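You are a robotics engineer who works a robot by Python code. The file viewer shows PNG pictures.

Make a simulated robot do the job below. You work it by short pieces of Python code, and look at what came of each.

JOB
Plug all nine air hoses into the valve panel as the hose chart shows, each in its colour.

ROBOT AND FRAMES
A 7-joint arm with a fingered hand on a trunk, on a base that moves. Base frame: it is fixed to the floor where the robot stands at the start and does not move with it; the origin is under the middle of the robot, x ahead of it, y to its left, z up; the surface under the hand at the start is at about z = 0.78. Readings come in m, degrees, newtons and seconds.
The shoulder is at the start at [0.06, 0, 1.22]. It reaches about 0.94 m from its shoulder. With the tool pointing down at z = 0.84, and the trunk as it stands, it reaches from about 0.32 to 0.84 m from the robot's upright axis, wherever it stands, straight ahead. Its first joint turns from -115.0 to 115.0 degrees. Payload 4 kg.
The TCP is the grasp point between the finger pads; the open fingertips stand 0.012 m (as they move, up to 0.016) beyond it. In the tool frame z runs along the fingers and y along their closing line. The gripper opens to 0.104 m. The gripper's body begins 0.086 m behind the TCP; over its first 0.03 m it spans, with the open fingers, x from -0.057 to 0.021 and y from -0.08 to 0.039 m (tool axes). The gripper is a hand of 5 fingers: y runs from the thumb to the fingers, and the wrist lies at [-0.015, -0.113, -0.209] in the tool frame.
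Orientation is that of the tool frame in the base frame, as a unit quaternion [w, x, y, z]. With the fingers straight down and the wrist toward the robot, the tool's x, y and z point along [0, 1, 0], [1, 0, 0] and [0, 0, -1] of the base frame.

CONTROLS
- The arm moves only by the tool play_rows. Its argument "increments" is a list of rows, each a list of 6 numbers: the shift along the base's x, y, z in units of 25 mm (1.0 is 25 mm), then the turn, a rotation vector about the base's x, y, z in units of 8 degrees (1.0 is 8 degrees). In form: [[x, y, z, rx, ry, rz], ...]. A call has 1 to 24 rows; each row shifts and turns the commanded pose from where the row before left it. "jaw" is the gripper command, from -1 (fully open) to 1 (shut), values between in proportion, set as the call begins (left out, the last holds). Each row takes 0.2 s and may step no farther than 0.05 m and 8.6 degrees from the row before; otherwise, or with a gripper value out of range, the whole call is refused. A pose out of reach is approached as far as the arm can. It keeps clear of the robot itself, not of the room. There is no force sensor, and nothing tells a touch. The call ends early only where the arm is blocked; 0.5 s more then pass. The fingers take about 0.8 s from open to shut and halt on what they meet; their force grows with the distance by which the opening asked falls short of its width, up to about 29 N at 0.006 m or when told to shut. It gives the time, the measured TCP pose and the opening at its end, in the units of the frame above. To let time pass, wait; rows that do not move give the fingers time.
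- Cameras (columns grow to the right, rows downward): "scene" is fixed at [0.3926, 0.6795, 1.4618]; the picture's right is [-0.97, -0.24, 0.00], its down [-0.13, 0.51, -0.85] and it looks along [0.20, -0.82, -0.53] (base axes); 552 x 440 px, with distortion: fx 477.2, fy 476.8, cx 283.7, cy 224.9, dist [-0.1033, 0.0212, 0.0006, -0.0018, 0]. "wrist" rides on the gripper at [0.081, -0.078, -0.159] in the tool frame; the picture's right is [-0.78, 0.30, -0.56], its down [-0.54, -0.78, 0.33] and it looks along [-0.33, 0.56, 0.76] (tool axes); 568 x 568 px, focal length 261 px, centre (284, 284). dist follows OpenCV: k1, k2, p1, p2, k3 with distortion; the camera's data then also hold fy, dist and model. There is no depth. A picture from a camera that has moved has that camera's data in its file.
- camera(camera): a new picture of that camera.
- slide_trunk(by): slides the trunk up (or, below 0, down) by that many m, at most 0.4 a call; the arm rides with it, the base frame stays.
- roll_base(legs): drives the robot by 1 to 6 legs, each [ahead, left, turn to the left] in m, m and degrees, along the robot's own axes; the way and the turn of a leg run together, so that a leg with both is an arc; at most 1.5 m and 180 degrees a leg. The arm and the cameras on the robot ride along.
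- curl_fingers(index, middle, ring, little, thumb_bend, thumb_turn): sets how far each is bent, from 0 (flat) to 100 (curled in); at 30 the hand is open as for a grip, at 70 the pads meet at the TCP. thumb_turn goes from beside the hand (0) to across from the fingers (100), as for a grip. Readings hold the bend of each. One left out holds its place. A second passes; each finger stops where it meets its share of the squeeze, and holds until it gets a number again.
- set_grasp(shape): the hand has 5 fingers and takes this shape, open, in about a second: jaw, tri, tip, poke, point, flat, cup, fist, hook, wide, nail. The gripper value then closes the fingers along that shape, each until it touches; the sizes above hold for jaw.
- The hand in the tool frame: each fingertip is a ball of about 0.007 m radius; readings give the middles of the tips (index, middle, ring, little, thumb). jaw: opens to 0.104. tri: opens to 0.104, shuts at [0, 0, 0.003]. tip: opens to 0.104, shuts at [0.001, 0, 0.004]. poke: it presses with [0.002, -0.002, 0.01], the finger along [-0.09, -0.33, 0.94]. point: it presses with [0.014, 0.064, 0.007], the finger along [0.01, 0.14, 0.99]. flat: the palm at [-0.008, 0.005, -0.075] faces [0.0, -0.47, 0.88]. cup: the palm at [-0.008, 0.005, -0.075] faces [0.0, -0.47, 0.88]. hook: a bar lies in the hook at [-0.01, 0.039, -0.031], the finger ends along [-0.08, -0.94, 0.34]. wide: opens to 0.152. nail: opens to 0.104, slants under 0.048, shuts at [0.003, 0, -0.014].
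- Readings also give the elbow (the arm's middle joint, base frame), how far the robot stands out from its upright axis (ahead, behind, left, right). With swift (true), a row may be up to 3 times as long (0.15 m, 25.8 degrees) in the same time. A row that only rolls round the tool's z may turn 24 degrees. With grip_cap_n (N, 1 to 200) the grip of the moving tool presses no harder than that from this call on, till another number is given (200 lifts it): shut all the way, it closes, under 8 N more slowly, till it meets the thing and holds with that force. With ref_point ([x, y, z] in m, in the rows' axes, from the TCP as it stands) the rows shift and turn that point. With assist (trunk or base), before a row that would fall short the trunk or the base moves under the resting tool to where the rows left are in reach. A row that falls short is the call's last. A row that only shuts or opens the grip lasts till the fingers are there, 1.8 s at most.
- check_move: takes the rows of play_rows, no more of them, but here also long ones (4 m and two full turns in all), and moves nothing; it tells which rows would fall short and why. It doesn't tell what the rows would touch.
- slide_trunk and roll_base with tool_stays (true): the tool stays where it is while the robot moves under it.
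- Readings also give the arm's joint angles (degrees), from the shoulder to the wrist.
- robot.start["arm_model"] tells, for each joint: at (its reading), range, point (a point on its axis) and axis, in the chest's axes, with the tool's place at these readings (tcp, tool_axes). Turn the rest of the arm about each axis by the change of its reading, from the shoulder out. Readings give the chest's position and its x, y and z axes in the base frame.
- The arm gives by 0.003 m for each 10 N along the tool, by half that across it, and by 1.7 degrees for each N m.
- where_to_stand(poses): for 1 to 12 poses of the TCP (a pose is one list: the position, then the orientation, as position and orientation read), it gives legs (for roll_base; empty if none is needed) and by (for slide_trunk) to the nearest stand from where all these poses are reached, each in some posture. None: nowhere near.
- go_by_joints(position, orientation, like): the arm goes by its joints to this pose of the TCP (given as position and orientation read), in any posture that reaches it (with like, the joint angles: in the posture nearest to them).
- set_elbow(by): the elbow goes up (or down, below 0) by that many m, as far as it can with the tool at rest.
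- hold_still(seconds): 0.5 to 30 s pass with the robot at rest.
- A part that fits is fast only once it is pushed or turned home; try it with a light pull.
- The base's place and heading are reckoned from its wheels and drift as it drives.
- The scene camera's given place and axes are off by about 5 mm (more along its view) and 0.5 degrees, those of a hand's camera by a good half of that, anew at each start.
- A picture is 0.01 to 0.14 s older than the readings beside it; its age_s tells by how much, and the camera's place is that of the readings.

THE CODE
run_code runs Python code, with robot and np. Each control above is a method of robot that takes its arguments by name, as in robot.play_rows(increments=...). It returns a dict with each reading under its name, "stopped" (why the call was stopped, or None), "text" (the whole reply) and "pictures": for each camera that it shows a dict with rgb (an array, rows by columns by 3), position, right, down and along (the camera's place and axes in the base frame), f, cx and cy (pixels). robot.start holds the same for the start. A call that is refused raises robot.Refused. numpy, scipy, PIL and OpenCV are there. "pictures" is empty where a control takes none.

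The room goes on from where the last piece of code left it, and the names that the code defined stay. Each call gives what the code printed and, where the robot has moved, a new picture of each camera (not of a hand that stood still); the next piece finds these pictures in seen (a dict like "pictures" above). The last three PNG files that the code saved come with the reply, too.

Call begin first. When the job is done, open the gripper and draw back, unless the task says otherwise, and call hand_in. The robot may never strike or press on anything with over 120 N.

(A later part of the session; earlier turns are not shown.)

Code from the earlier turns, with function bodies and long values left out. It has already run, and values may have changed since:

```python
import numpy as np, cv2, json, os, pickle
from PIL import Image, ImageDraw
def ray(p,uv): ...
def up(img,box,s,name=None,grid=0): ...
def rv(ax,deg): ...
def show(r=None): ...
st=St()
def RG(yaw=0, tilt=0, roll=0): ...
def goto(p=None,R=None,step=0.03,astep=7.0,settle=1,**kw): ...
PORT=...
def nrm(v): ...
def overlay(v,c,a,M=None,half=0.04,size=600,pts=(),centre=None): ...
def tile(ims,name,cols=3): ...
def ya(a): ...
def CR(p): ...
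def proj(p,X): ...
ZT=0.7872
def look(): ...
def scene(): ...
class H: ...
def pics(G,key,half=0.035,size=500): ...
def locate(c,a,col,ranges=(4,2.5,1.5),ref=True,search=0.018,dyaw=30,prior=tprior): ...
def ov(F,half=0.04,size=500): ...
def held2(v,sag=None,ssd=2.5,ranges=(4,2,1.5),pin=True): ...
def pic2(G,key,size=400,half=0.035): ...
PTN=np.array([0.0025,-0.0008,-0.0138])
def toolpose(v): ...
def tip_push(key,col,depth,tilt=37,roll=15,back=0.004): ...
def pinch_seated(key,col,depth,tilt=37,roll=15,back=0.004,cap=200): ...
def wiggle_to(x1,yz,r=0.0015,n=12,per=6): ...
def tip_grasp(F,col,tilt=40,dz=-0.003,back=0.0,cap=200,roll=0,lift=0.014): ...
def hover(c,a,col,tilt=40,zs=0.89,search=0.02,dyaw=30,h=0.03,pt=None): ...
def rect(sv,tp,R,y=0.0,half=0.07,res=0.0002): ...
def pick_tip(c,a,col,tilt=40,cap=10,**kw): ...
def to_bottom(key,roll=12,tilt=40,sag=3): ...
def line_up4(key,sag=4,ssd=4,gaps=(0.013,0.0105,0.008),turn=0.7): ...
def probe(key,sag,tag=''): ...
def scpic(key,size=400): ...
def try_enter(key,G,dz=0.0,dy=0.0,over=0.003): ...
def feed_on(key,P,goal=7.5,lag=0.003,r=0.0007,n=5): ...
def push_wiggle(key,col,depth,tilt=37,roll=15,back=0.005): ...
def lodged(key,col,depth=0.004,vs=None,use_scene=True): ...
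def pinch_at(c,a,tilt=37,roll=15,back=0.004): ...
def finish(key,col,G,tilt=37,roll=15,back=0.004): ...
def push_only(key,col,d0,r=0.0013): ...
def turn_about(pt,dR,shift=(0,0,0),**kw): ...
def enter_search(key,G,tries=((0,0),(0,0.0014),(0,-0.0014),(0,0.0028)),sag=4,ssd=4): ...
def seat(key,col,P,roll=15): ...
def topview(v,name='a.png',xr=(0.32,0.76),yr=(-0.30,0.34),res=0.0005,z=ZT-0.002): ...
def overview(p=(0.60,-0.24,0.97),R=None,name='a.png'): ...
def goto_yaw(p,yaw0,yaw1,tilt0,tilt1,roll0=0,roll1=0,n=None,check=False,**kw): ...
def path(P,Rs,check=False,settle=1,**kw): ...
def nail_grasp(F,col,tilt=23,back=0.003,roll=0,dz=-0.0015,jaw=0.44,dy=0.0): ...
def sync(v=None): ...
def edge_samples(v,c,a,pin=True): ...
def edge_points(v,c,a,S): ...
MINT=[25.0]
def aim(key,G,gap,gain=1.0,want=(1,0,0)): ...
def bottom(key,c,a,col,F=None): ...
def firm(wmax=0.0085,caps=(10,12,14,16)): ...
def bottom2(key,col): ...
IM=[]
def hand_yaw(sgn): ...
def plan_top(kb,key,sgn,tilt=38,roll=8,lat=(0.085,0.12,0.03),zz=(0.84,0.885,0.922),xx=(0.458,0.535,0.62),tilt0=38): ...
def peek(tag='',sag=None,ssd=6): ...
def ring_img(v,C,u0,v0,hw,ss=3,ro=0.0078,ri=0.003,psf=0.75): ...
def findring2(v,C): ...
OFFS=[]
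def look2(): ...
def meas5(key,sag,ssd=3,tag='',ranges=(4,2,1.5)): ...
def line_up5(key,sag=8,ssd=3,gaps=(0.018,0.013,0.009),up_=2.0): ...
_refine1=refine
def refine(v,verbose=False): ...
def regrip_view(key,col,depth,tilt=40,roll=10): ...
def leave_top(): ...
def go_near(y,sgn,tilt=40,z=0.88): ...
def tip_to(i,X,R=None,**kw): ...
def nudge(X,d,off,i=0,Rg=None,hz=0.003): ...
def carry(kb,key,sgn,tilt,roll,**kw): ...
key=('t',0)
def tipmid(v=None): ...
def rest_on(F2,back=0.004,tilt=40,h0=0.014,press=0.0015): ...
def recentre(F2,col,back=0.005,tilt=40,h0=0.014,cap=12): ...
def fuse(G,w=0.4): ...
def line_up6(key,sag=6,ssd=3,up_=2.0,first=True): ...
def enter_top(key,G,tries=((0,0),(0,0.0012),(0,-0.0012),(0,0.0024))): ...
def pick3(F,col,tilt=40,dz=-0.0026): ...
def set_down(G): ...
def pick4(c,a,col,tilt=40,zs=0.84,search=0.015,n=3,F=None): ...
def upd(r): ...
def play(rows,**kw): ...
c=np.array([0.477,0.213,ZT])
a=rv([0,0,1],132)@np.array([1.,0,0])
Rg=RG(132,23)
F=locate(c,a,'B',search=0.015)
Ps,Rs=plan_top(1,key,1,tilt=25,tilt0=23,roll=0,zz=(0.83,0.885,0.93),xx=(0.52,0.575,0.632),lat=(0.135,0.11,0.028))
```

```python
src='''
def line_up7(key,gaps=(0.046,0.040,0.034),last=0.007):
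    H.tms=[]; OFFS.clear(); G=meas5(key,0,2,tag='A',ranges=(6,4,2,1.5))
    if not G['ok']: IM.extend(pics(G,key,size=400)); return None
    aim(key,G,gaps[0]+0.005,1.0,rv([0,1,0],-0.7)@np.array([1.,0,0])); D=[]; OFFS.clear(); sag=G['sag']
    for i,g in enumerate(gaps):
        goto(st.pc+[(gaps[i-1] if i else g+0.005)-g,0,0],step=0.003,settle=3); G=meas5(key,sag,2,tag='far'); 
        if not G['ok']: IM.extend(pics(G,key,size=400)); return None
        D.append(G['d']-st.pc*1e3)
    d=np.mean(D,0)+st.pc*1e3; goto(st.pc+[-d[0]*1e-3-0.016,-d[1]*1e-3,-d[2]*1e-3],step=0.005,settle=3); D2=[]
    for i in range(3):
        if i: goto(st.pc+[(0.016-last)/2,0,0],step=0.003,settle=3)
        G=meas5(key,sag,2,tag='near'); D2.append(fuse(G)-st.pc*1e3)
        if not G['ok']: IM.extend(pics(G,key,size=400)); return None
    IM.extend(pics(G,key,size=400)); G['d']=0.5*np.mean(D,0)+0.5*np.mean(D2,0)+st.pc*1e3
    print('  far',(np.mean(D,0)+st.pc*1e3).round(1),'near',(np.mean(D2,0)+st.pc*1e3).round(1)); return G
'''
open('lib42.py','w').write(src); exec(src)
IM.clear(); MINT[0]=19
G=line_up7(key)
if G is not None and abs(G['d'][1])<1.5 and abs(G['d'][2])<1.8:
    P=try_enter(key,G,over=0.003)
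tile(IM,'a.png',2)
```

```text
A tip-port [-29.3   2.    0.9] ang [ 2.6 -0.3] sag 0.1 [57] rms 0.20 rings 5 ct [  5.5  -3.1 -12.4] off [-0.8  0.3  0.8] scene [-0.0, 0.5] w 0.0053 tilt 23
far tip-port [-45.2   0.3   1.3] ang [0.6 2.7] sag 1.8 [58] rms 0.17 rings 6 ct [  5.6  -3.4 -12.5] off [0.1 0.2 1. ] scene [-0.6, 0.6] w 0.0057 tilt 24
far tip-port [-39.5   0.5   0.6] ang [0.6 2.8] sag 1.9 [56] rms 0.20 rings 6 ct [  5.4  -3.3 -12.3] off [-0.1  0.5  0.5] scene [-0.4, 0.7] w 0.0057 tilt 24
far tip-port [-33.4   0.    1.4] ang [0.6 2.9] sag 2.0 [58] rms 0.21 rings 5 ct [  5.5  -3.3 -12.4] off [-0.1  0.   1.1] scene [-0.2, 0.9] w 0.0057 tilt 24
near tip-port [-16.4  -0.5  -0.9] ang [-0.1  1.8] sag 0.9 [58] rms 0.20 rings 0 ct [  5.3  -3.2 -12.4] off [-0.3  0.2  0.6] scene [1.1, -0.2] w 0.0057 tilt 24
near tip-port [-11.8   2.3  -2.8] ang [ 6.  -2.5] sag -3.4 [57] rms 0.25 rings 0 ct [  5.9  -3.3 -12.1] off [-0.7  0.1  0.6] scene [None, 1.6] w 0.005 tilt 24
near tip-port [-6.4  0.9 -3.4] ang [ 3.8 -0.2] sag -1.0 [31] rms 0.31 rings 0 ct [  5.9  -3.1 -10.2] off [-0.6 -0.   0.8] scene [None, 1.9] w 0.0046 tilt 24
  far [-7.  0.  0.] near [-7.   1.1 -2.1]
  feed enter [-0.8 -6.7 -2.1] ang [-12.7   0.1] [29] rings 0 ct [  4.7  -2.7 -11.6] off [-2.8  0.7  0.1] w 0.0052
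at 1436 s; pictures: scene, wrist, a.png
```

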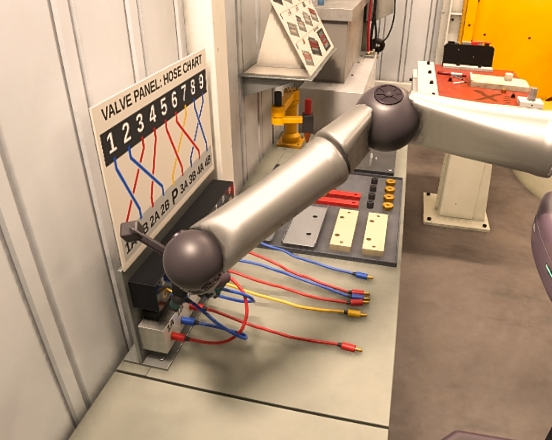

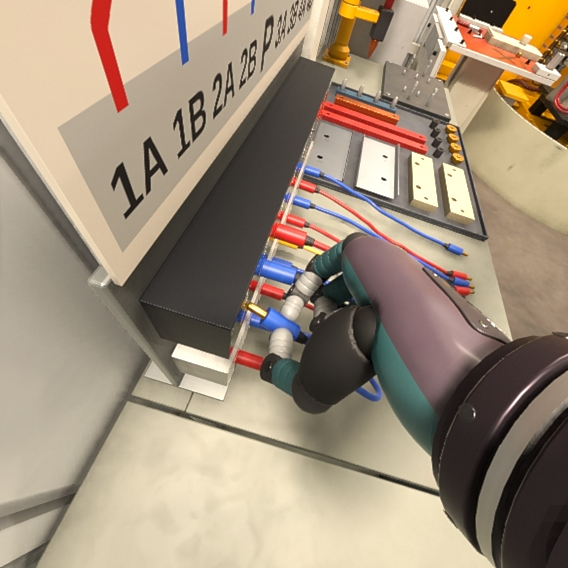

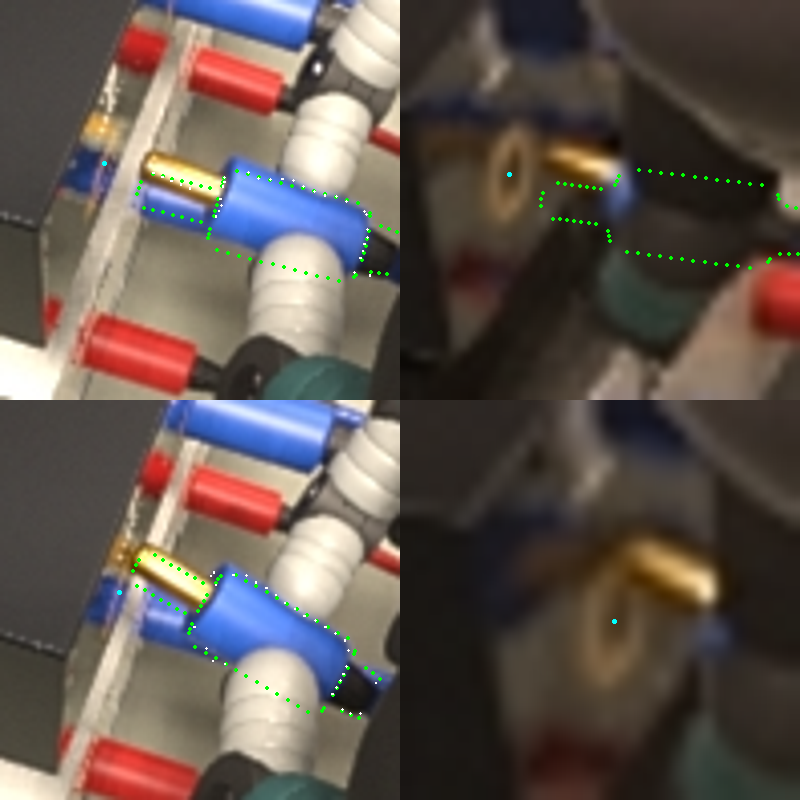

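```python
IM.clear(); sv0=scene()
goto(st.pc+[-0.012,0,0],step=0.003,settle=3); sv1=scene()
H.at=P['at']; 
def refit(tag='',pin=True):
    v=look(); H.tm=(v['tips'][0]+v['tips'][4])/2; best=None; at0=H.at.copy(); ct0=H.ct.copy(); s=(ct0-H.tm)@at0
    for dy in (0,-8,8):
        for dp in (0,-10,10):
            H.at=rv([0,1,0],dp)@rv(np.cross(at0,[0,1,0]),dy)@at0; H.ct=H.tm+s*H.at
            G=held2(v,None,ranges=(4,2.5,1.5),pin=pin); sc=G['n'][0]-60*G['rms']
            if best is None or sc>best[0]: best=(sc,G)
    G=best[1]; G['ok']=G['n'][0]>=(36 if pin else 22) and G['rms']<0.33
    H.ct,H.at=(G['ct'],G['at']) if G['ok'] else (ct0,at0)
    G['d']=(G['tip']-PORT[key])*1e3
    print(tag,'tip-port',G['d'].round(1),'ct',(G['ct']*1e3).round(1),'ang',ya(G['a']),G['n'],round(G['rms'],2),G['ok']); IM.append(ov(G,size=400)); return G
G=refit('back')
Image.fromarray(np.hstack([np.array(up(s_,(140,250,290,370),5)) for s_ in (sv0,sv1)])).save('b.png')
tile(IM,'a.png',2)
```

```text
back tip-port [-8.3 -6.1 -0.7] ct [  6.1  -2.5 -10.6] ang [-8.1  2.8] [49] 0.28 True
at 1438 s; pictures: scene, wrist, b.png, a.png
```

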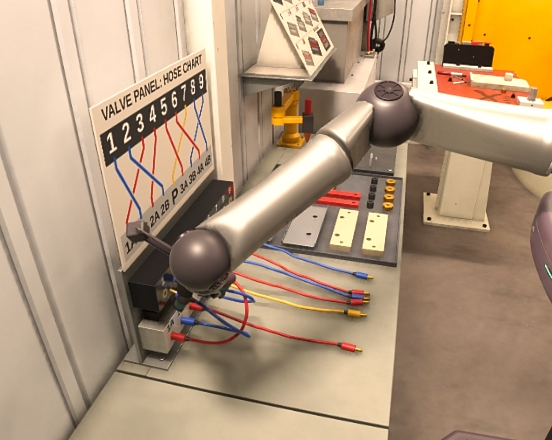

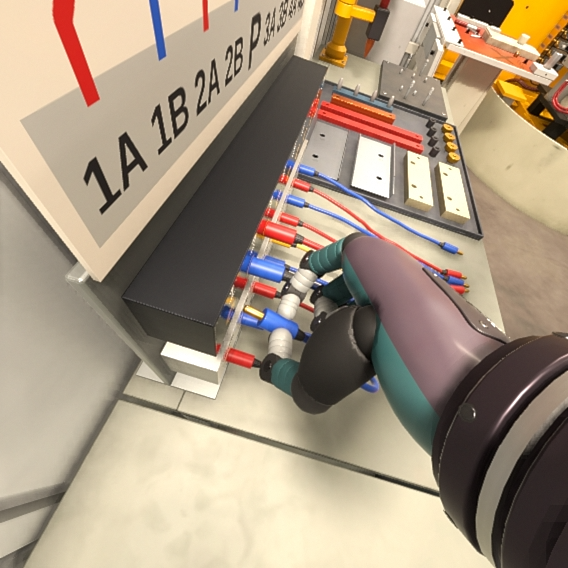

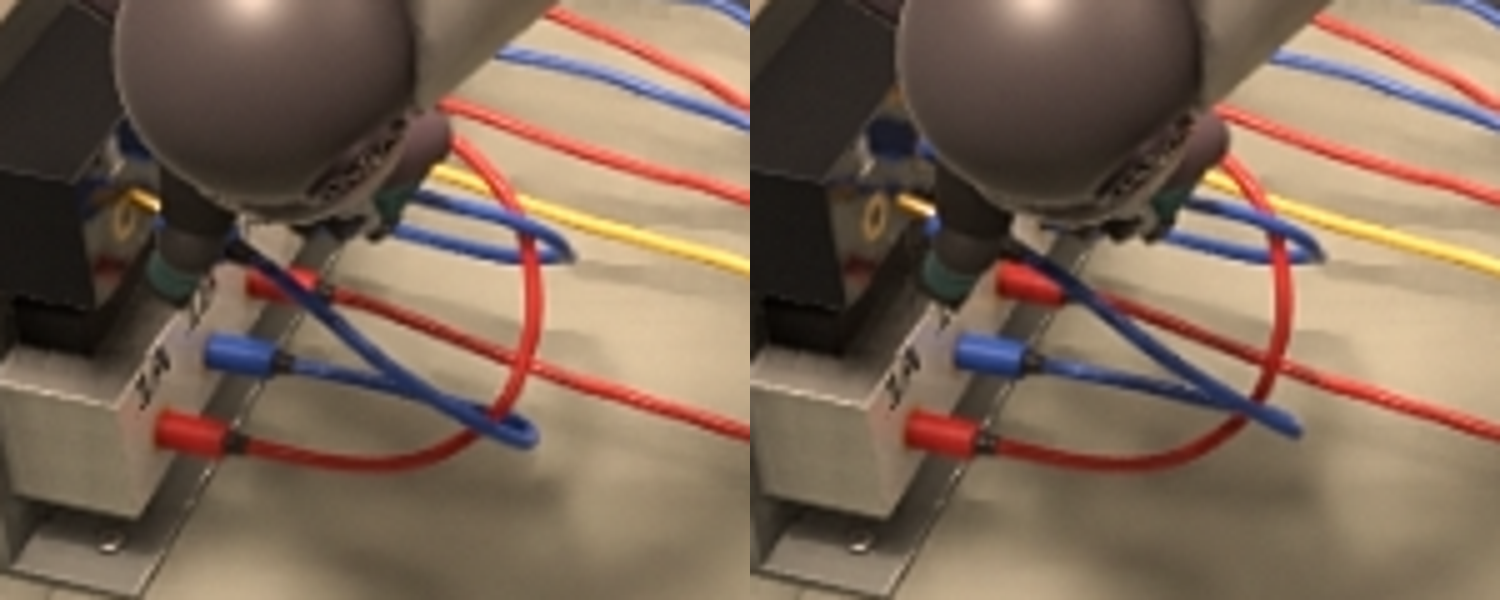

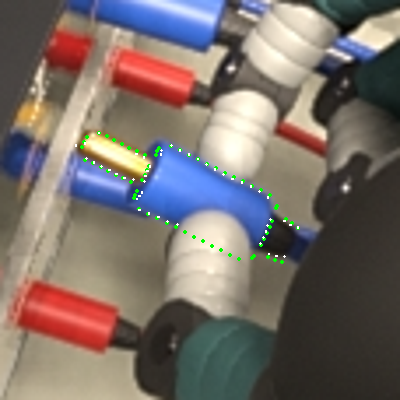

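```python
IM.clear()
goto(st.pc+[-0.028,0,0],step=0.004,settle=3); G=refit('back'); sv=scene(); IM.append(overlay(sv,G['c'],G['a'],half=0.045,size=400)); print(st.r['fingertips'],st.r['bend'])
up(sv,(140,250,290,370),5,'b.png')
tile(IM,'a.png',2)
```

```text
back tip-port [-37.   -0.8   8.1] ct [  7.8  -3.2 -11.8] ang [-0.9 18.2] [55] 0.23 True
[[0.0059, 0.0079, -0.0112], [-0.0089, -0.0035, -0.0592], [-0.025, -0.0031, -0.0655], [-0.0366, -0.0047, -0.071], [0.0042, -0.0143, -0.0153]] [75.0, 100.0, 100.0, 100.0, 50.0, 100.0]
at 1441 s; pictures: scene, wrist, b.png, a.png
```

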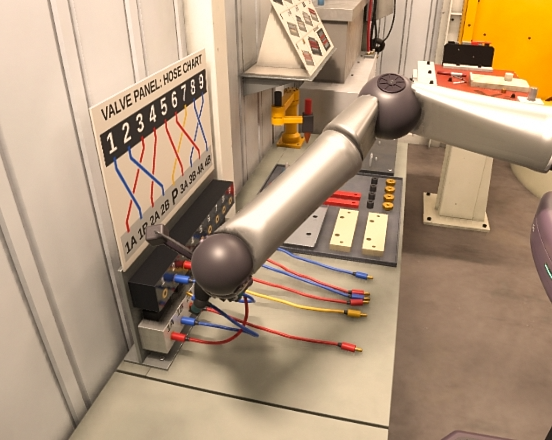

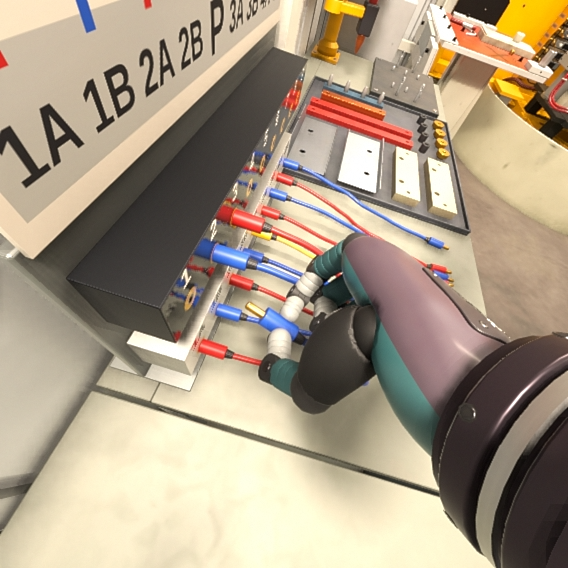

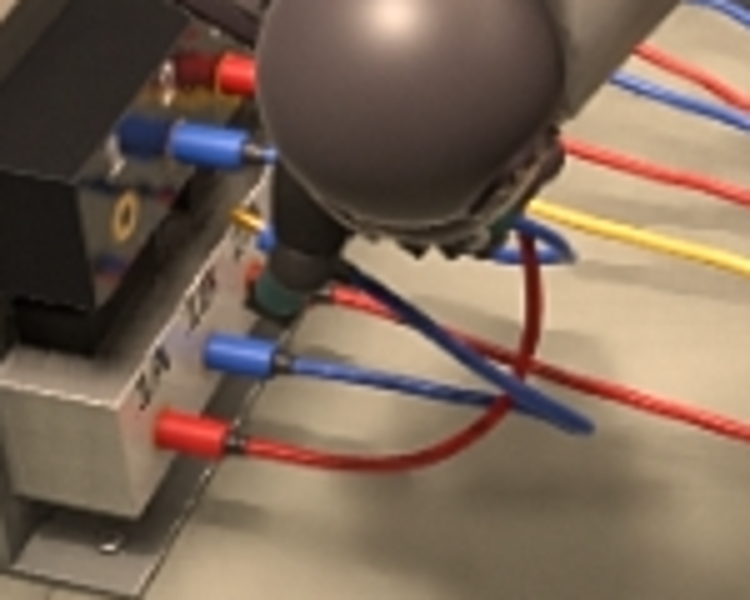

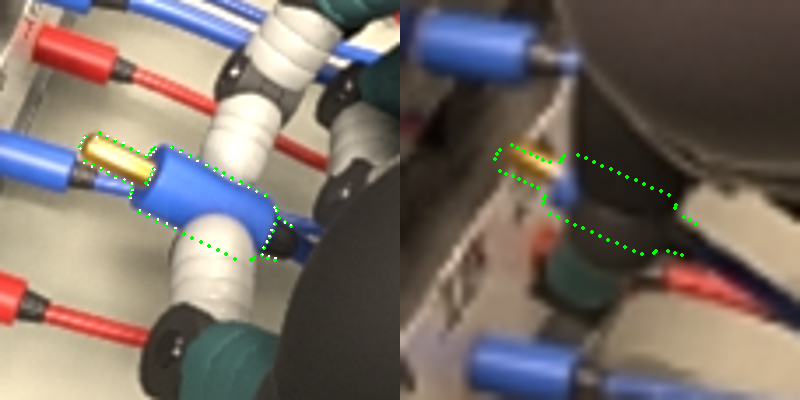

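```python
v=look(); up(v,(220,210,400,420),5,'a.png',grid=20)
def intool(v,uv,x):
    o,d=ray(v,uv); o=v['tR'].T@(o-v['tp']); d=v['tR'].T@d; return o+d*(x-o[0])/d[0]
print(proj(v,v['tp']+v['tips']@v['tR'].T).round(1))
Image.fromarray(np.array(up(sv0,(130,200,280,320),6))).save('b.png')
```

```text
[[283.9 312.4]
 [344.8 321.5]
 [372.4 332. ]
 [393.3 342.2]
 [279.5 340.4]]
at 1441 s; pictures: a.png, b.png
```

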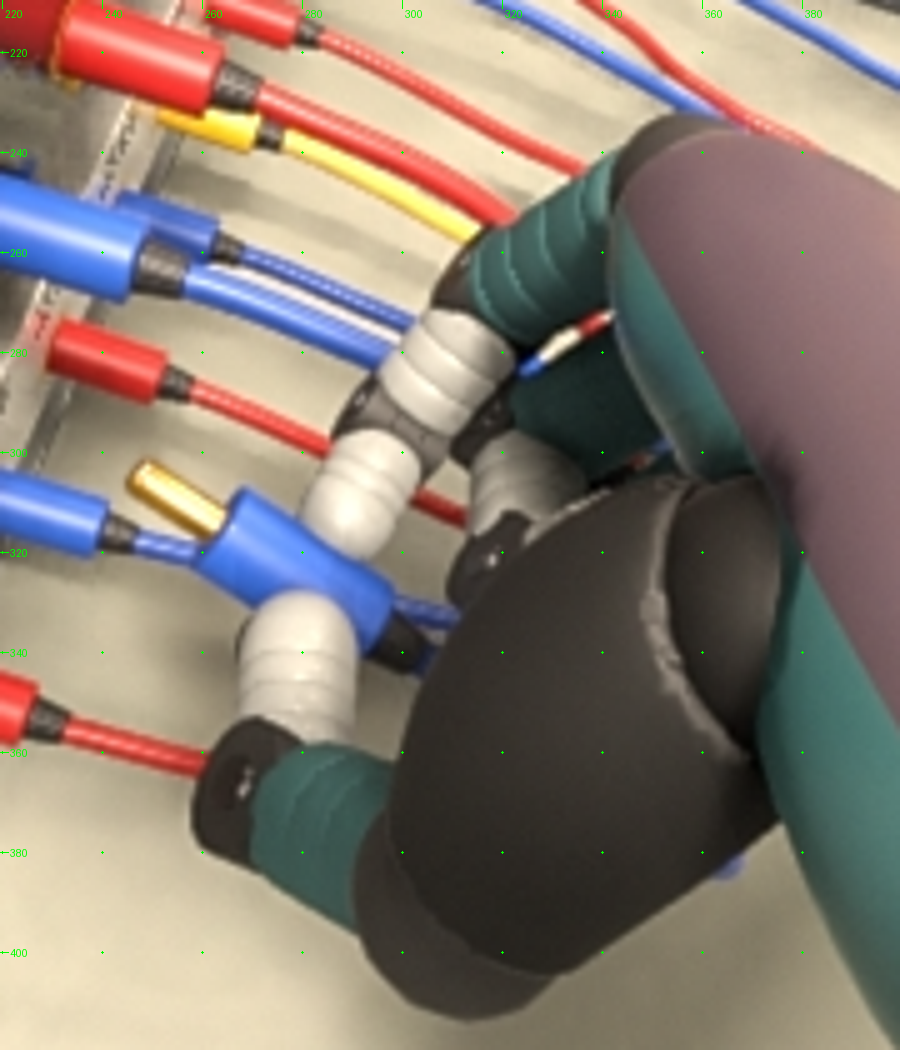

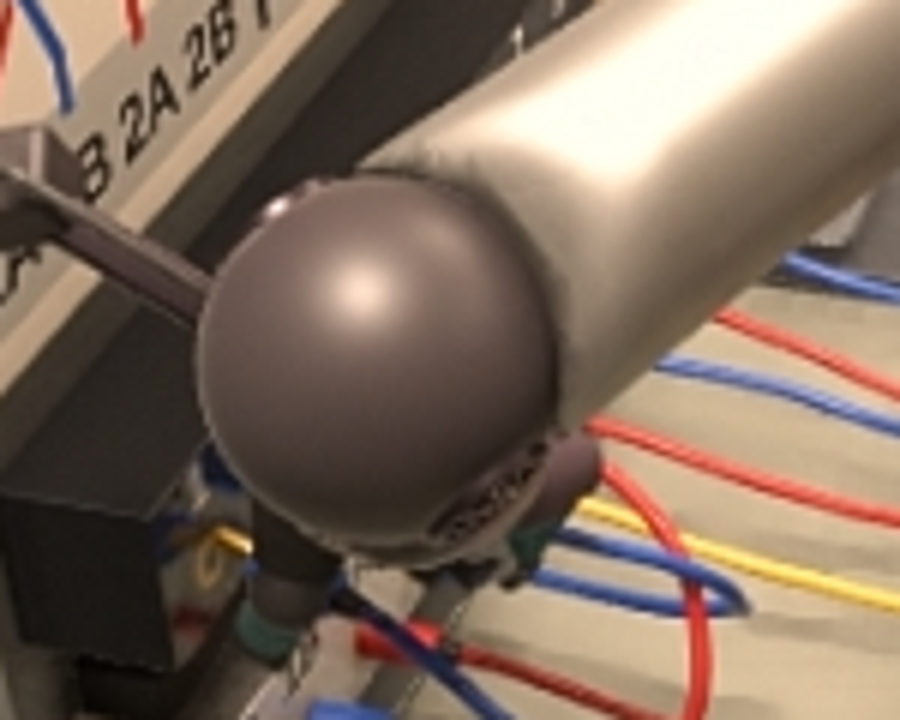

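```python
ct=np.array([0.0055,-0.003,-0.0123])
for n_,uv,x in (('idx tip',(289,312),0.004),('idx DIP',(297,294),0.005),('idx PIP',(315,270),0.007),('idx MCP',(356,245),0.010),('mid PIP',(320,293),-0.010),('mid DIP',(318,322),-0.010),('th IP',(269,368),0.002),('th MCP',(308,395),0.002)):
    X=intool(v,uv,x); w=RG(0,23)@(X-ct); print(n_,(X*1e3).round(0),'rel plug (fwd,left,up)',(w*1e3).round(0),'dist to right neighbour axis',round(np.hypot(w[1]+0.042,w[2])*1e3,1))
```

```text
idx tip [  4.   8. -15.] rel plug (fwd,left,up) [ -2. -11.   2.] dist to right neighbour axis 30.7
idx DIP [  5.  22. -19.] rel plug (fwd,left,up) [ -3. -25.   6.] dist to right neighbour axis 18.2
idx PIP [  7.  35. -37.] rel plug (fwd,left,up) [ -8. -38.  24.] dist to right neighbour axis 23.9
idx MCP [ 10.  32. -78.] rel plug (fwd,left,up) [-21. -35.  62.] dist to right neighbour axis 62.4
mid PIP [-10.  30. -25.] rel plug (fwd,left,up) [-19. -33.   6.] dist to right neighbour axis 10.5
mid DIP [-10.   4. -32.] rel plug (fwd,left,up) [-22.  -7.  12.] dist to right neighbour axis 37.5
th IP [  2. -32. -10.] rel plug (fwd,left,up) [-2. 29. -4.] dist to right neighbour axis 71.1
th MCP [  2. -49. -56.] rel plug (fwd,left,up) [-20.  46.  39.] dist to right neighbour axis 96.5
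at 1441 s; pictures: none, as the robot has not moved
```

```python
src='''
def nail_pick(c,a,col,tilt=23,search=0.015,back=0.004,F=None):
    a=nrm(a); Rg=RG(ya(a)[0],tilt)
    goto(np.array(c)-0.016*a+[0,0,0.028]-Rg@PTN,Rg,step=0.015,settle=3,jaw=0.44)
    F=locate(c,a,col,search=search); IM.append(ov(F,size=400))
    if not F['ok']: return None
    F['off']=F['off']*[1,1,0]; G=nail_grasp(F,col,tilt,back=back)
    return G if G['ok'] else None
'''
open('lib43.py','w').write(src); exec(src)
IM.clear()
idx=list(range(38,-1,-1)); r=path([Ps[i] for i in idx],[Rs[i] for i in idx],settle=2); G=refit('back')
if G['ok'] and not r['stopped']:
    goto(st.pc+[0,0,-(G['c'][2]-ZT)+0.002],step=0.004,settle=1); play([[0]*6]*4,jaw=0.44); goto(st.pc+[0,0,0.025],step=0.008,settle=0)
    G=nail_pick([G['c'][0],G['c'][1],ZT],G['a']*[1,1,0],'B')
tile(IM,'a.png',2); show()
```

```text
back tip-port [-282.1  114.4 -130.2] ct [ 5.  -2.9 -9.7] ang [132.8  10.7] [50] 0.22 True
locate 0.91 [0.4764 0.2075 0.7872] [129.7   0.2] [50] 0.23 off [-0.8  0.3  1.4]
grasp: touch [ 1.1 -0.1  2.2] w 0.0047 ct [  4.8  -3.2 -12.7] ang [137.8   1.8] [53] 0.21 tips [  5.9   7.9 -13.1] [  1.5 -13.8 -14.1] True
{'t': 1463.0, 'position': [0.4769, 0.2063, 0.7882], 'orientation': [-0.179, 0.417, 0.887, 0.084], 'grip_width': 0.0047, 'bend': [75.0, 100.0, 100.0, 100.0, 50.0, 100.0], 'joint angles': [27.8, 87.7, 42.6, 97.2, -0.9, -2.3, -56.0], 'elbow': [0.3673, -0.1629, 1.2349]}
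at 1463 s; pictures: scene, wrist, a.png
```

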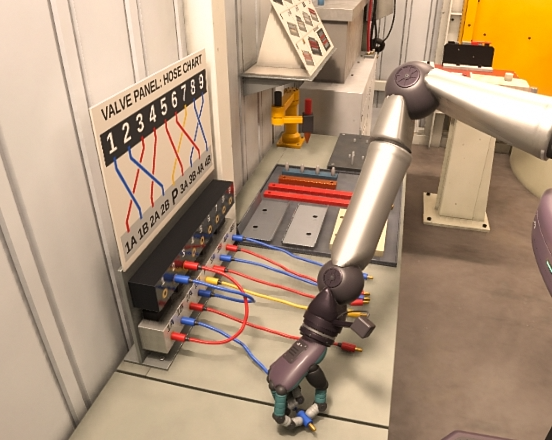

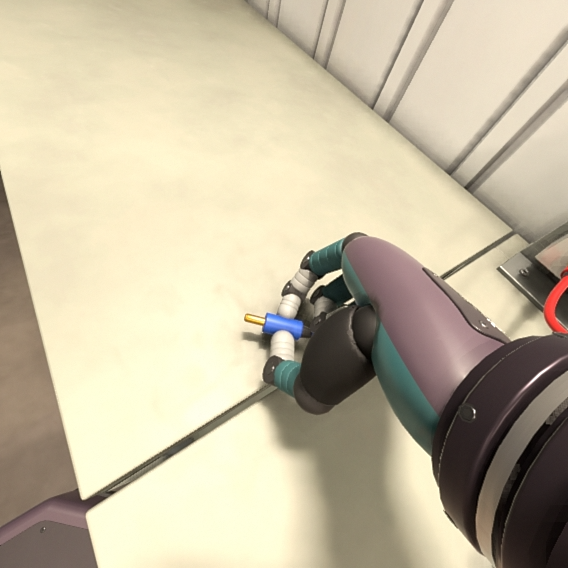

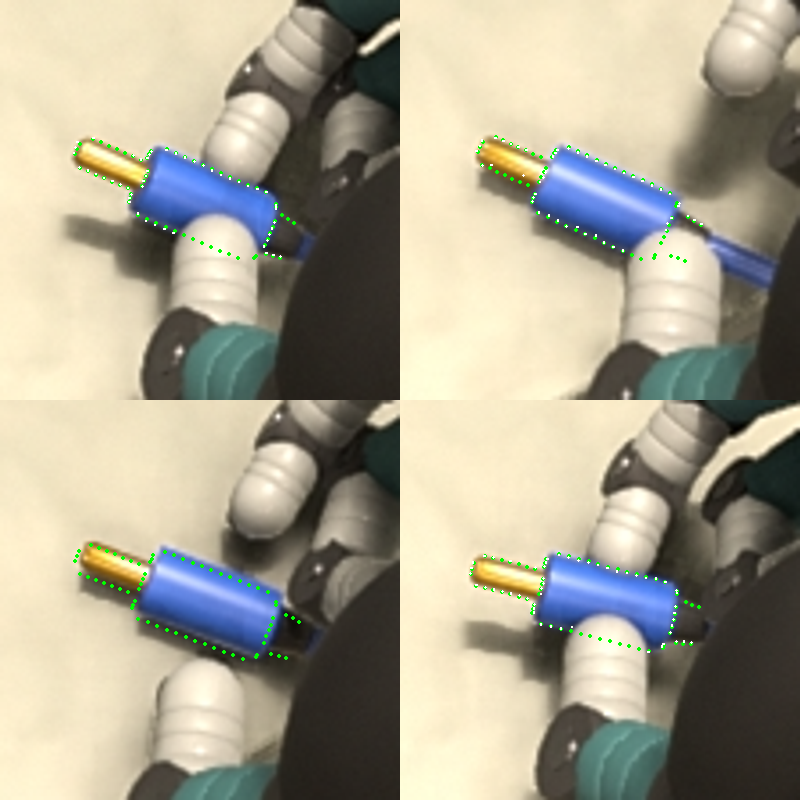

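```python
IM.clear()
H.at0=H.at.copy()
Ps,Rs=plan_top(1,key,1,tilt=25,tilt0=23,roll=-20,zz=(0.83,0.885,0.93),xx=(0.52,0.575,0.628),lat=(0.135,0.11,0.028))
Ps=[p+np.array([-0.018,0,0])*np.clip((i-30)/13,0,1) for i,p in enumerate(Ps)]
t=path(Ps,Rs,check=True); print(t[:300])
if t.startswith('every'):
  for a_,b_ in ((0,12),(12,23),(23,34),(34,44)):
    r=path(Ps[a_:b_],Rs[a_:b_],settle=2); G=peek('q%d'%b_); print(st.r['fingertips'][0],st.r['fingertips'][4])
    if r['stopped'] or not G['ok']: break
tile(IM,'a.png',2)
```

```text
every row is in reach
fingertips at the last pose, as now bent (base frame): [[0.666, 0.105, 0.941], [0.638, 0.132, 0.972], [0.62, 0.137, 0.971], [0.608, 0.139, 0.97], [0.666, 0.126, 0.932]]
q12 ct [  5.7  -2.7 -11.6] at [ 0.9513 -0.1353  0.2771] ang [104.6   6.9] sag 4.8 [56] 0.18 w 0.005 q [26.1, 87.9, 46.9, 102.9, 15.8, -31.9, -46.6]
[0.0072, 0.0082, -0.0116] [0.0025, -0.0136, -0.0145]
q23 ct [  6.1  -3.  -12.7] at [0.9355 0.1295 0.3286] ang [55.4  3.5] sag 1.6 [56] 0.22 w 0.005 q [21.8, 83.1, 54.3, 103.4, 36.9, -57.7, -34.6]
[0.0032, 0.0076, -0.0119] [0.0062, -0.0145, -0.0149]
q34 ct [  4.2  -3.2 -12.3] at [ 0.9441 -0.0007  0.3297] ang [25.1  3.3] sag 1.7 [58] 0.19 w 0.0045 q [10.7, 82.7, 59.2, 89.4, 55.0, -88.3, -21.1]
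[0.0046, 0.0074, -0.0124] [0.0026, -0.0143, -0.0152]
q44 ct [  4.   -2.9 -11.5] at [ 0.9585 -0.0058  0.285 ] ang [-5.9  7. ] sag 4.4 [53] 0.18 w 0.0045 q [-6.3, 90.5, 55.8, 52.6, 67.9, -107.0, -19.0]
[0.0046, 0.0074, -0.0124] [0.0013, -0.0134, -0.0146]
at 1475 s; pictures: scene, wrist, a.png
```

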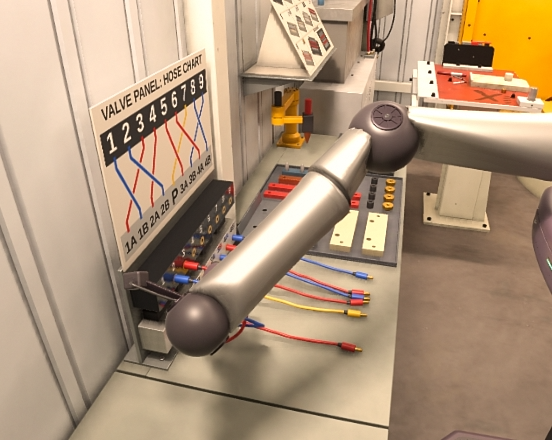

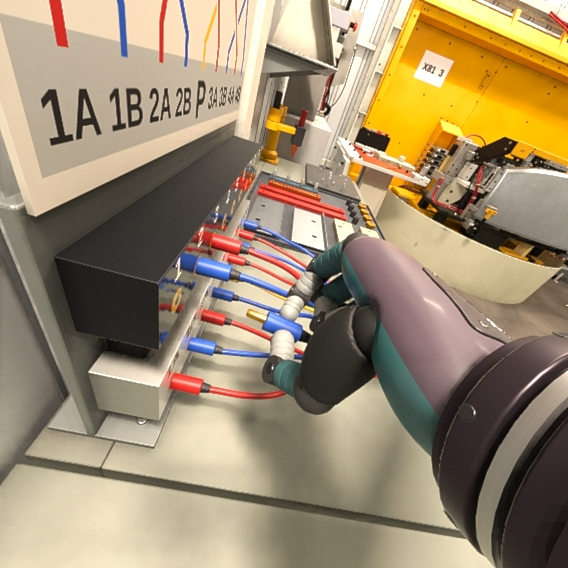

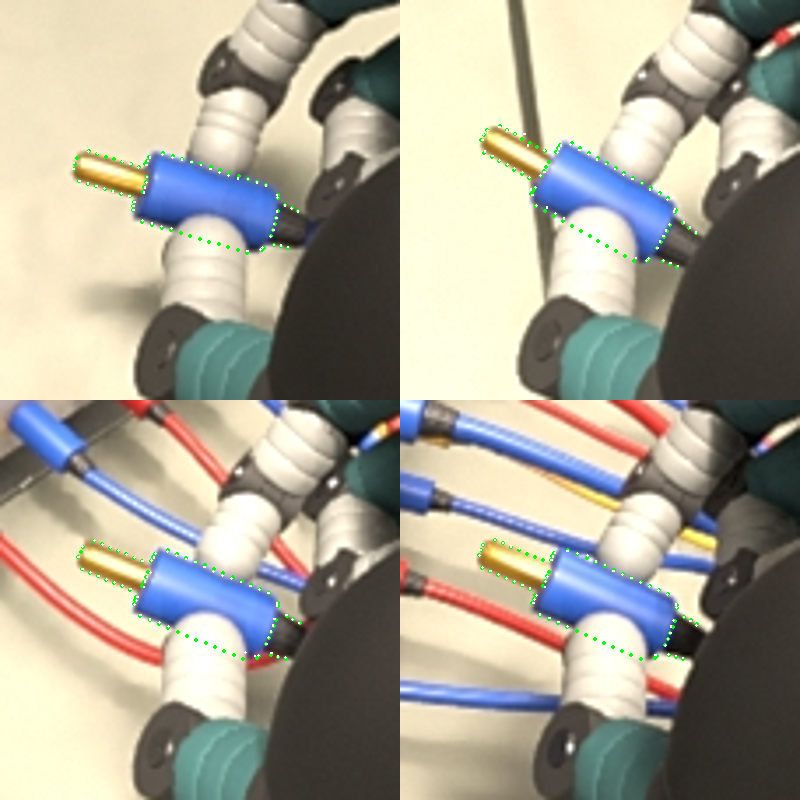

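```python
IM.clear()
def watch(n=4,tag=''):
    for i in range(n):
        play([[0]*6]*2); v=look(); H.tm=(v['tips'][0]+v['tips'][4])/2; G=held2(v,None,ranges=(8,5,3,1.5))
        if G['n'][0]>=36 and G['rms']<0.3: H.ct,H.at=G['ct'],G['at']
        print(tag,st.r['t'],(G['ct']*1e3).round(1),ya(G['a']),G['n'],round(G['rms'],2),(v['tips'][[0,4]]*1e3).round(1).tolist(),st.r['w_raw'])
    return G
G=watch(3,'full'); play([[0]*6]*2,grip_cap_n=15); G=watch(4,'15N'); IM.append(ov(G,size=400)); tile(IM,'a.png',2)
```

```text
full 1477.9 [  3.8  -3.  -11.5] [-5.7  7. ] [55] 0.22 [[4.6, 7.4, -12.4], [1.3, -13.4, -14.6]] 0.0049
full 1478.7 [  3.5  -2.7 -10.9] [-5.3  7.6] [51] 0.18 [[4.1, 8.1, -12.9], [1.3, -13.4, -14.6]] 0.0049
full 1479.5 [  3.4  -2.7 -10.8] [-5.3  7.7] [56] 0.22 [[4.1, 8.1, -12.9], [1.3, -13.4, -14.6]] 0.0049
15N 1481.3 [  3.6  -4.8 -11.8] [-2.2 10.5] [55] 0.22 [[4.0, 6.3, -13.3], [1.2, -15.8, -15.1]] 0.0071
15N 1482.1 [  3.6  -4.8 -11.7] [-2.2 10.6] [53] 0.22 [[4.0, 6.3, -13.3], [1.2, -15.8, -15.1]] 0.007
15N 1483.0 [  3.7  -4.9 -11.7] [-1.9 11.8] [53] 0.21 [[4.0, 6.3, -13.3], [1.2, -15.8, -15.1]] 0.007
15N 1483.7 [  4.1  -4.7 -11.5] [-4.3 13.6] [49] 0.2 [[4.0, 6.3, -13.3], [2.5, -15.9, -15.5]] 0.0071
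at 1484 s; pictures: scene, wrist, a.png
```

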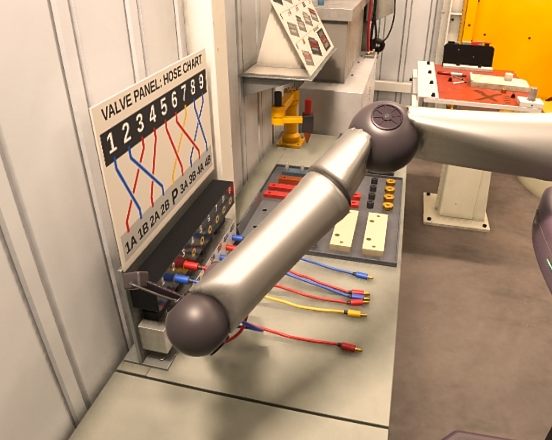

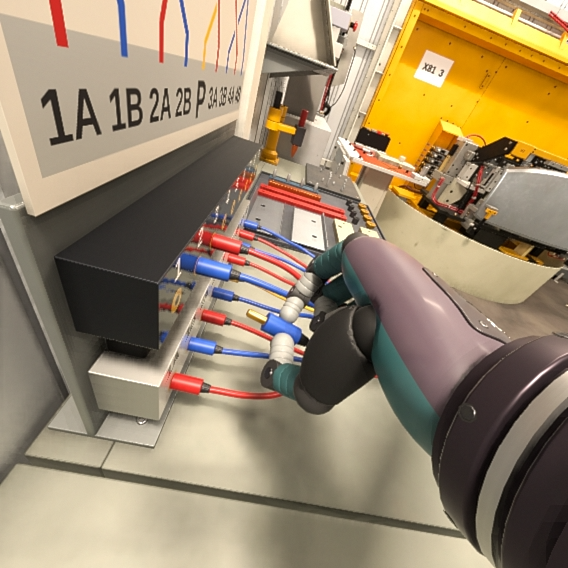

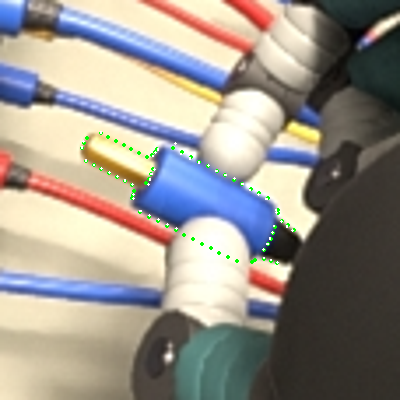

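```python
src='''
def track(key,tag='',pin=True,pic=False):
    v=look2(); H.tm=(v['tips'][0]+v['tips'][4])/2; at0=H.at.copy(); ct0=H.ct.copy(); s=(ct0-H.tm)@at0; best=None
    for dy,dp in ((0,0),(-7,0),(7,0),(0,-9),(0,9)):
        H.at=rv([0,1,0],dp)@rv(np.cross(at0,[0,1,0]),dy)@at0; H.ct=ct0 if (dy,dp)==(0,0) else H.tm+s*H.at
        G=held2(v,None,ranges=(4,2.5,1.5),pin=pin); sc=G['n'][0]-60*G['rms']
        if best is None or sc>best[0]: best=(sc,G)
        if G['n'][0]>=(51 if pin else 31) and G['rms']<0.235: break
    G=best[1]; G['ok']=G['n'][0]>=(36 if pin else 20) and G['rms']<0.34 and st.r['grip_width']>0.001
    H.ct,H.at=(G['ct'],G['at']) if G['ok'] else (ct0,at0); G['d']=(G['tip']-PORT[key])*1e3
    print(tag,'tip',G['d'].round(1),'ang',ya(G['a']),G['n'],round(G['rms'],2),'rings',v['nring'],'off',((v['tp']-st.pc)*1e3).round(1),'ct',(G['ct']*1e3).round(1),'tx',(v['tips'][[0,4],0]*1e3).round(1))
    if pic: IM.append(pic2(G,key))
    return G
def servo(key,G,gaps,zb=0.0):
    for g in gaps:
        if not G['ok']: return G
        goto(st.pc+(np.array([-g,0,zb])-G['d'])*1e-3,step=0.004,settle=3); G=track(key,'gap %g'%g)
    return G
'''
open('lib44.py','w').write(src); exec(src)
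IM.clear(); OFFS.clear()
play([[0]*6]*2,grip_cap_n=200); G=track(key,'start')
turn_about(H.ct,rv([0,0,1],3),step=0.003,astep=2,settle=2); G=track(key,'turned')
G=servo(key,G,(38,30,20,12,7),zb=0.7); IM.append(pic2(G,key))
tile(IM,'a.png',2)
```

```text
start tip [-45.6   3.2   7.3] ang [ 2.6 15.2] [50] 0.19 rings 5 off [0.1 1.9 1.3] ct [  5.6  -4.  -11.3] tx [5.4 2.3]
turned tip [-46.    3.5   6.2] ang [ 5.9 15.4] [51] 0.21 rings 5 off [-0.2  1.1  0.5] ct [  5.4  -3.7 -10.9] tx [5.4 1. ]
gap 38 tip [-38.   -0.6   1.6] ang [ 5. 16.] [51] 0.19 rings 5 off [-0.3  0.7  0.9] ct [  5.7  -3.8 -11.1] tx [5.4 2.5]
gap 30 tip [-29.1  -0.9   1.5] ang [ 2.9 17.5] [52] 0.2 rings 5 off [-0.   0.8  0.8] ct [  6.4  -3.8 -11. ] tx [5.4 4.3]
gap 20 tip [-20.1  -1.3   1.2] ang [ 2.9 17.8] [49] 0.21 rings 3 off [-0.1 -0.6  1.1] ct [  6.4  -3.9 -11. ] tx [5.4 4.3]
gap 12 tip [-13.2  -1.8   1. ] ang [-1.7 18. ] [47] 0.22 rings 1 off [-1.1 -0.1  1.6] ct [  6.2  -3.7 -10.8] tx [5.8 4.3]
gap 7 tip [-5.8 -2.2 -2.9] ang [-6.5 14.4] [53] 0.23 rings 1 off [ 0.2  0.4 -0.4] ct [  5.7  -3.2 -10.8] tx [5.8 5.7]
at 1492 s; pictures: scene, wrist, a.png
```

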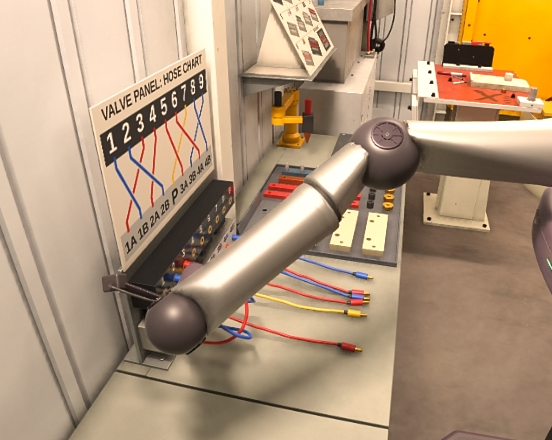

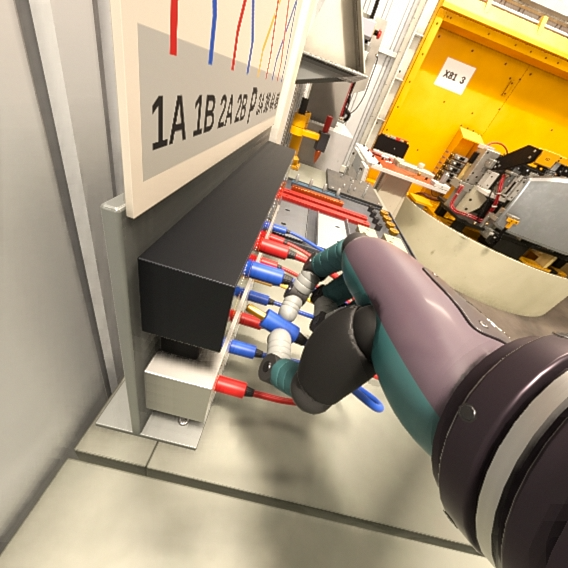

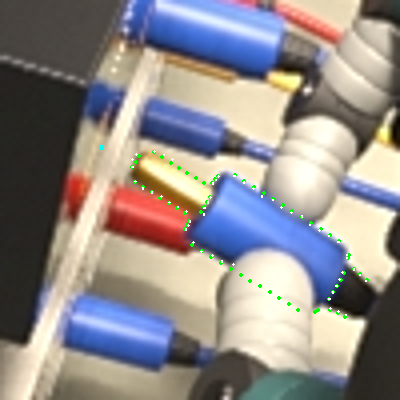

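```python
src='''
def refine(v,verbose=False):
    if v['position'][2]>0.99 and 0.7402-v['position'][0]<0.042:
        v['nring']=0; return v
    return _refine1(v,verbose)
def touch_in(key,G,zb=0.5,tries=4,tol=1.0,over=2.5):
    for t in range(tries):
        for i in range(4):
            G=servo(key,G,(3.0,),zb)
            if not G['ok']: return G
            if abs(G['d'][1])<tol and abs(G['d'][2]-zb)<tol: break
        goto(st.pc+(np.array([over,0,zb])-G['d'])*[1,0.6,0.6]*1e-3,step=0.0015,settle=2); G=track(key,'touch',pin=False,pic=True)
        G['in']=G['ok'] and G['d'][0]>1.4 and np.hypot(G['d'][1],G['d'][2])<2.2
        if G['in'] or not G['ok']: return G
        goto(st.pc+[-0.007,0,0],step=0.003,settle=3); G=track(key,'off')
    G['in']=False; return G
'''
open('lib45.py','w').write(src); exec(src)
IM.clear(); G=track(key,'start')
G=touch_in(key,G,tries=2); print(G.get('in'))
if IM: tile(IM,'a.png',2)
```

```text
start tip [-6.6 -2.5 -1.5] ang [-6.2 14.7] [52] 0.23 rings 0 off [-0.6 -0.   0.9] ct [  5.7  -3.3 -10.8] tx [5.8 5.7]
gap 3 tip [-2.9 -0.4  0.3] ang [-6.6 14.5] [53] 0.22 rings 0 off [-0.5 -0.2  0.8] ct [  5.7  -3.2 -10.8] tx [5.8 5.7]
touch tip [1.3 0.7 1.4] ang [-5.6 16.2] [33] 0.17 rings 0 off [-0.6 -0.1  0.4] ct [  5.1  -3.2 -11.7] tx [2.8 3.1]
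off tip [-5.1  1.   0.1] ang [-4.6 13.9] [51] 0.2 rings 0 off [-0.4 -0.2  0.3] ct [  5.   -3.2 -11.5] tx [4.6 3.1]
gap 3 tip [-3.3  1.1 -1.1] ang [-2.1 11.8] [50] 0.2 rings 0 off [-0.3 -0.1  0.2] ct [  4.2  -3.2 -11.3] tx [3.5 2.7]
gap 3 tip [-3.1  0.8 -1. ] ang [ 0.8 10.4] [51] 0.23 rings 0 off [-0.3 -0.1 -0. ] ct [  3.7  -2.9 -10.6] tx [3.5 1.2]
gap 3 tip [-2.3  3.6  1.2] ang [11.  14.9] [47] 0.17 rings 0 off [-0.1 -0.4 -0. ] ct [ 4.6 -2.7 -8.7] tx [7.3 1.2]
gap 3 tip [-2.1 -4.7 -0.4] ang [ 1.7 13.6] [48] 0.21 rings 0 off [-0.  -0.3 -0.1] ct [ 4.6 -2.4 -8.2] tx [4.9 2. ]
touch tip [ 1.  -6.   1.3] ang [-7.6 17.9] [33] 0.22 rings 0 off [-0.5 -0.5 -0.4] ct [ 4.3 -2.8 -7.9] tx [4.3 3.9]
off tip [-4.5 -0.8 -1.7] ang [ 3.7 11.1] [48] 0.22 rings 0 off [-0.3 -0.5 -0.4] ct [ 4.6 -2.8 -7.9] tx [6.3 2.3]
False
at 1505 s; pictures: scene, wrist, a.png
```

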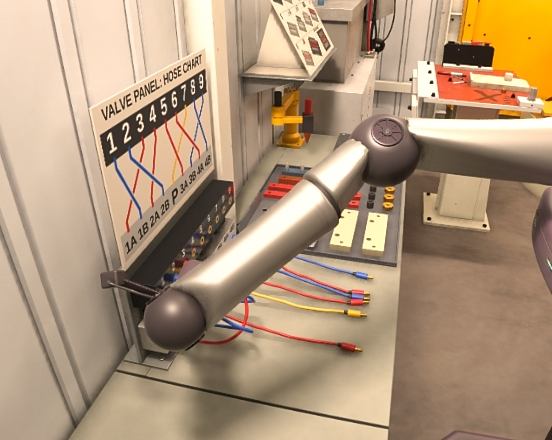

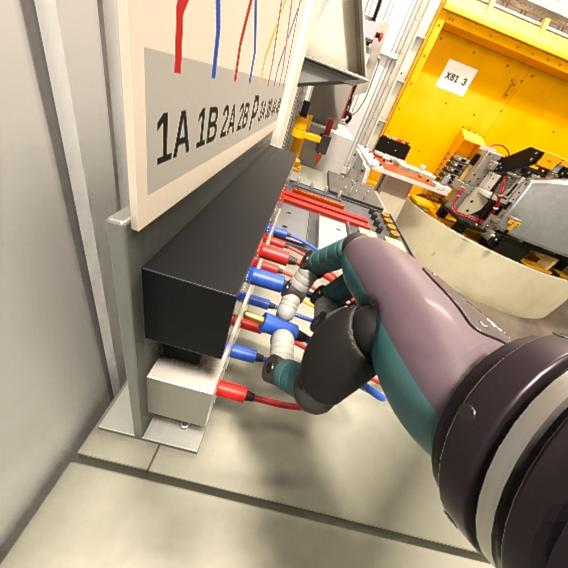

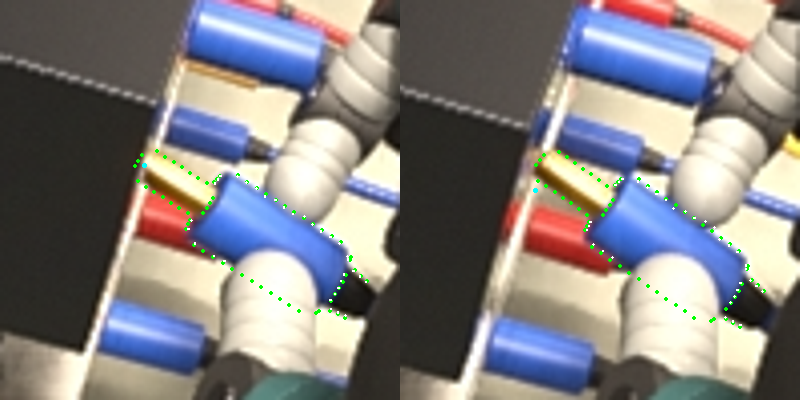

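```python
IM.clear()
goto(st.pc+[-0.02,0,0],step=0.008,settle=0)
idx=list(range(40,-1,-2)); r=path([Ps[i] for i in idx],[Rs[i] for i in idx],settle=2); G=refit('back'); print(st.r['grip_width'])
if G['ok'] and not r['stopped']:
    goto(st.pc+[0,0,-(G['c'][2]-ZT)+0.002],step=0.004,settle=1); play([[0]*6]*4,jaw=0.44); goto(st.pc+[0,0,0.025],step=0.008,settle=1)
tile(IM,'a.png',2); show(); print(st.r['fingertips'])
```

```text
back tip-port [-279.3  113.  -134.1] ct [ 4.6 -3.7 -8.3] ang [126.4   7.2] [46] 0.19 True
0.004
{'t': 1516.1, 'position': [0.48, 0.2076, 0.8048], 'orientation': [-0.183, 0.416, 0.887, 0.084], 'grip_width': 0.0294, 'bend': [70.0, 93.0, 95.0, 96.0, 50.0, 100.0], 'joint angles': [27.3, 84.6, 42.9, 98.5, -2.2, -1.4, -52.0], 'elbow': [0.3679, -0.1618, 1.25]}
[[0.0029, 0.0222, -0.0141], [-0.0084, -0.0036, -0.0487], [-0.0251, -0.0072, -0.0547], [-0.0357, -0.0092, -0.0627], [0.0024, -0.023, -0.0145]]
at 1516 s; pictures: scene, wrist, a.png
```

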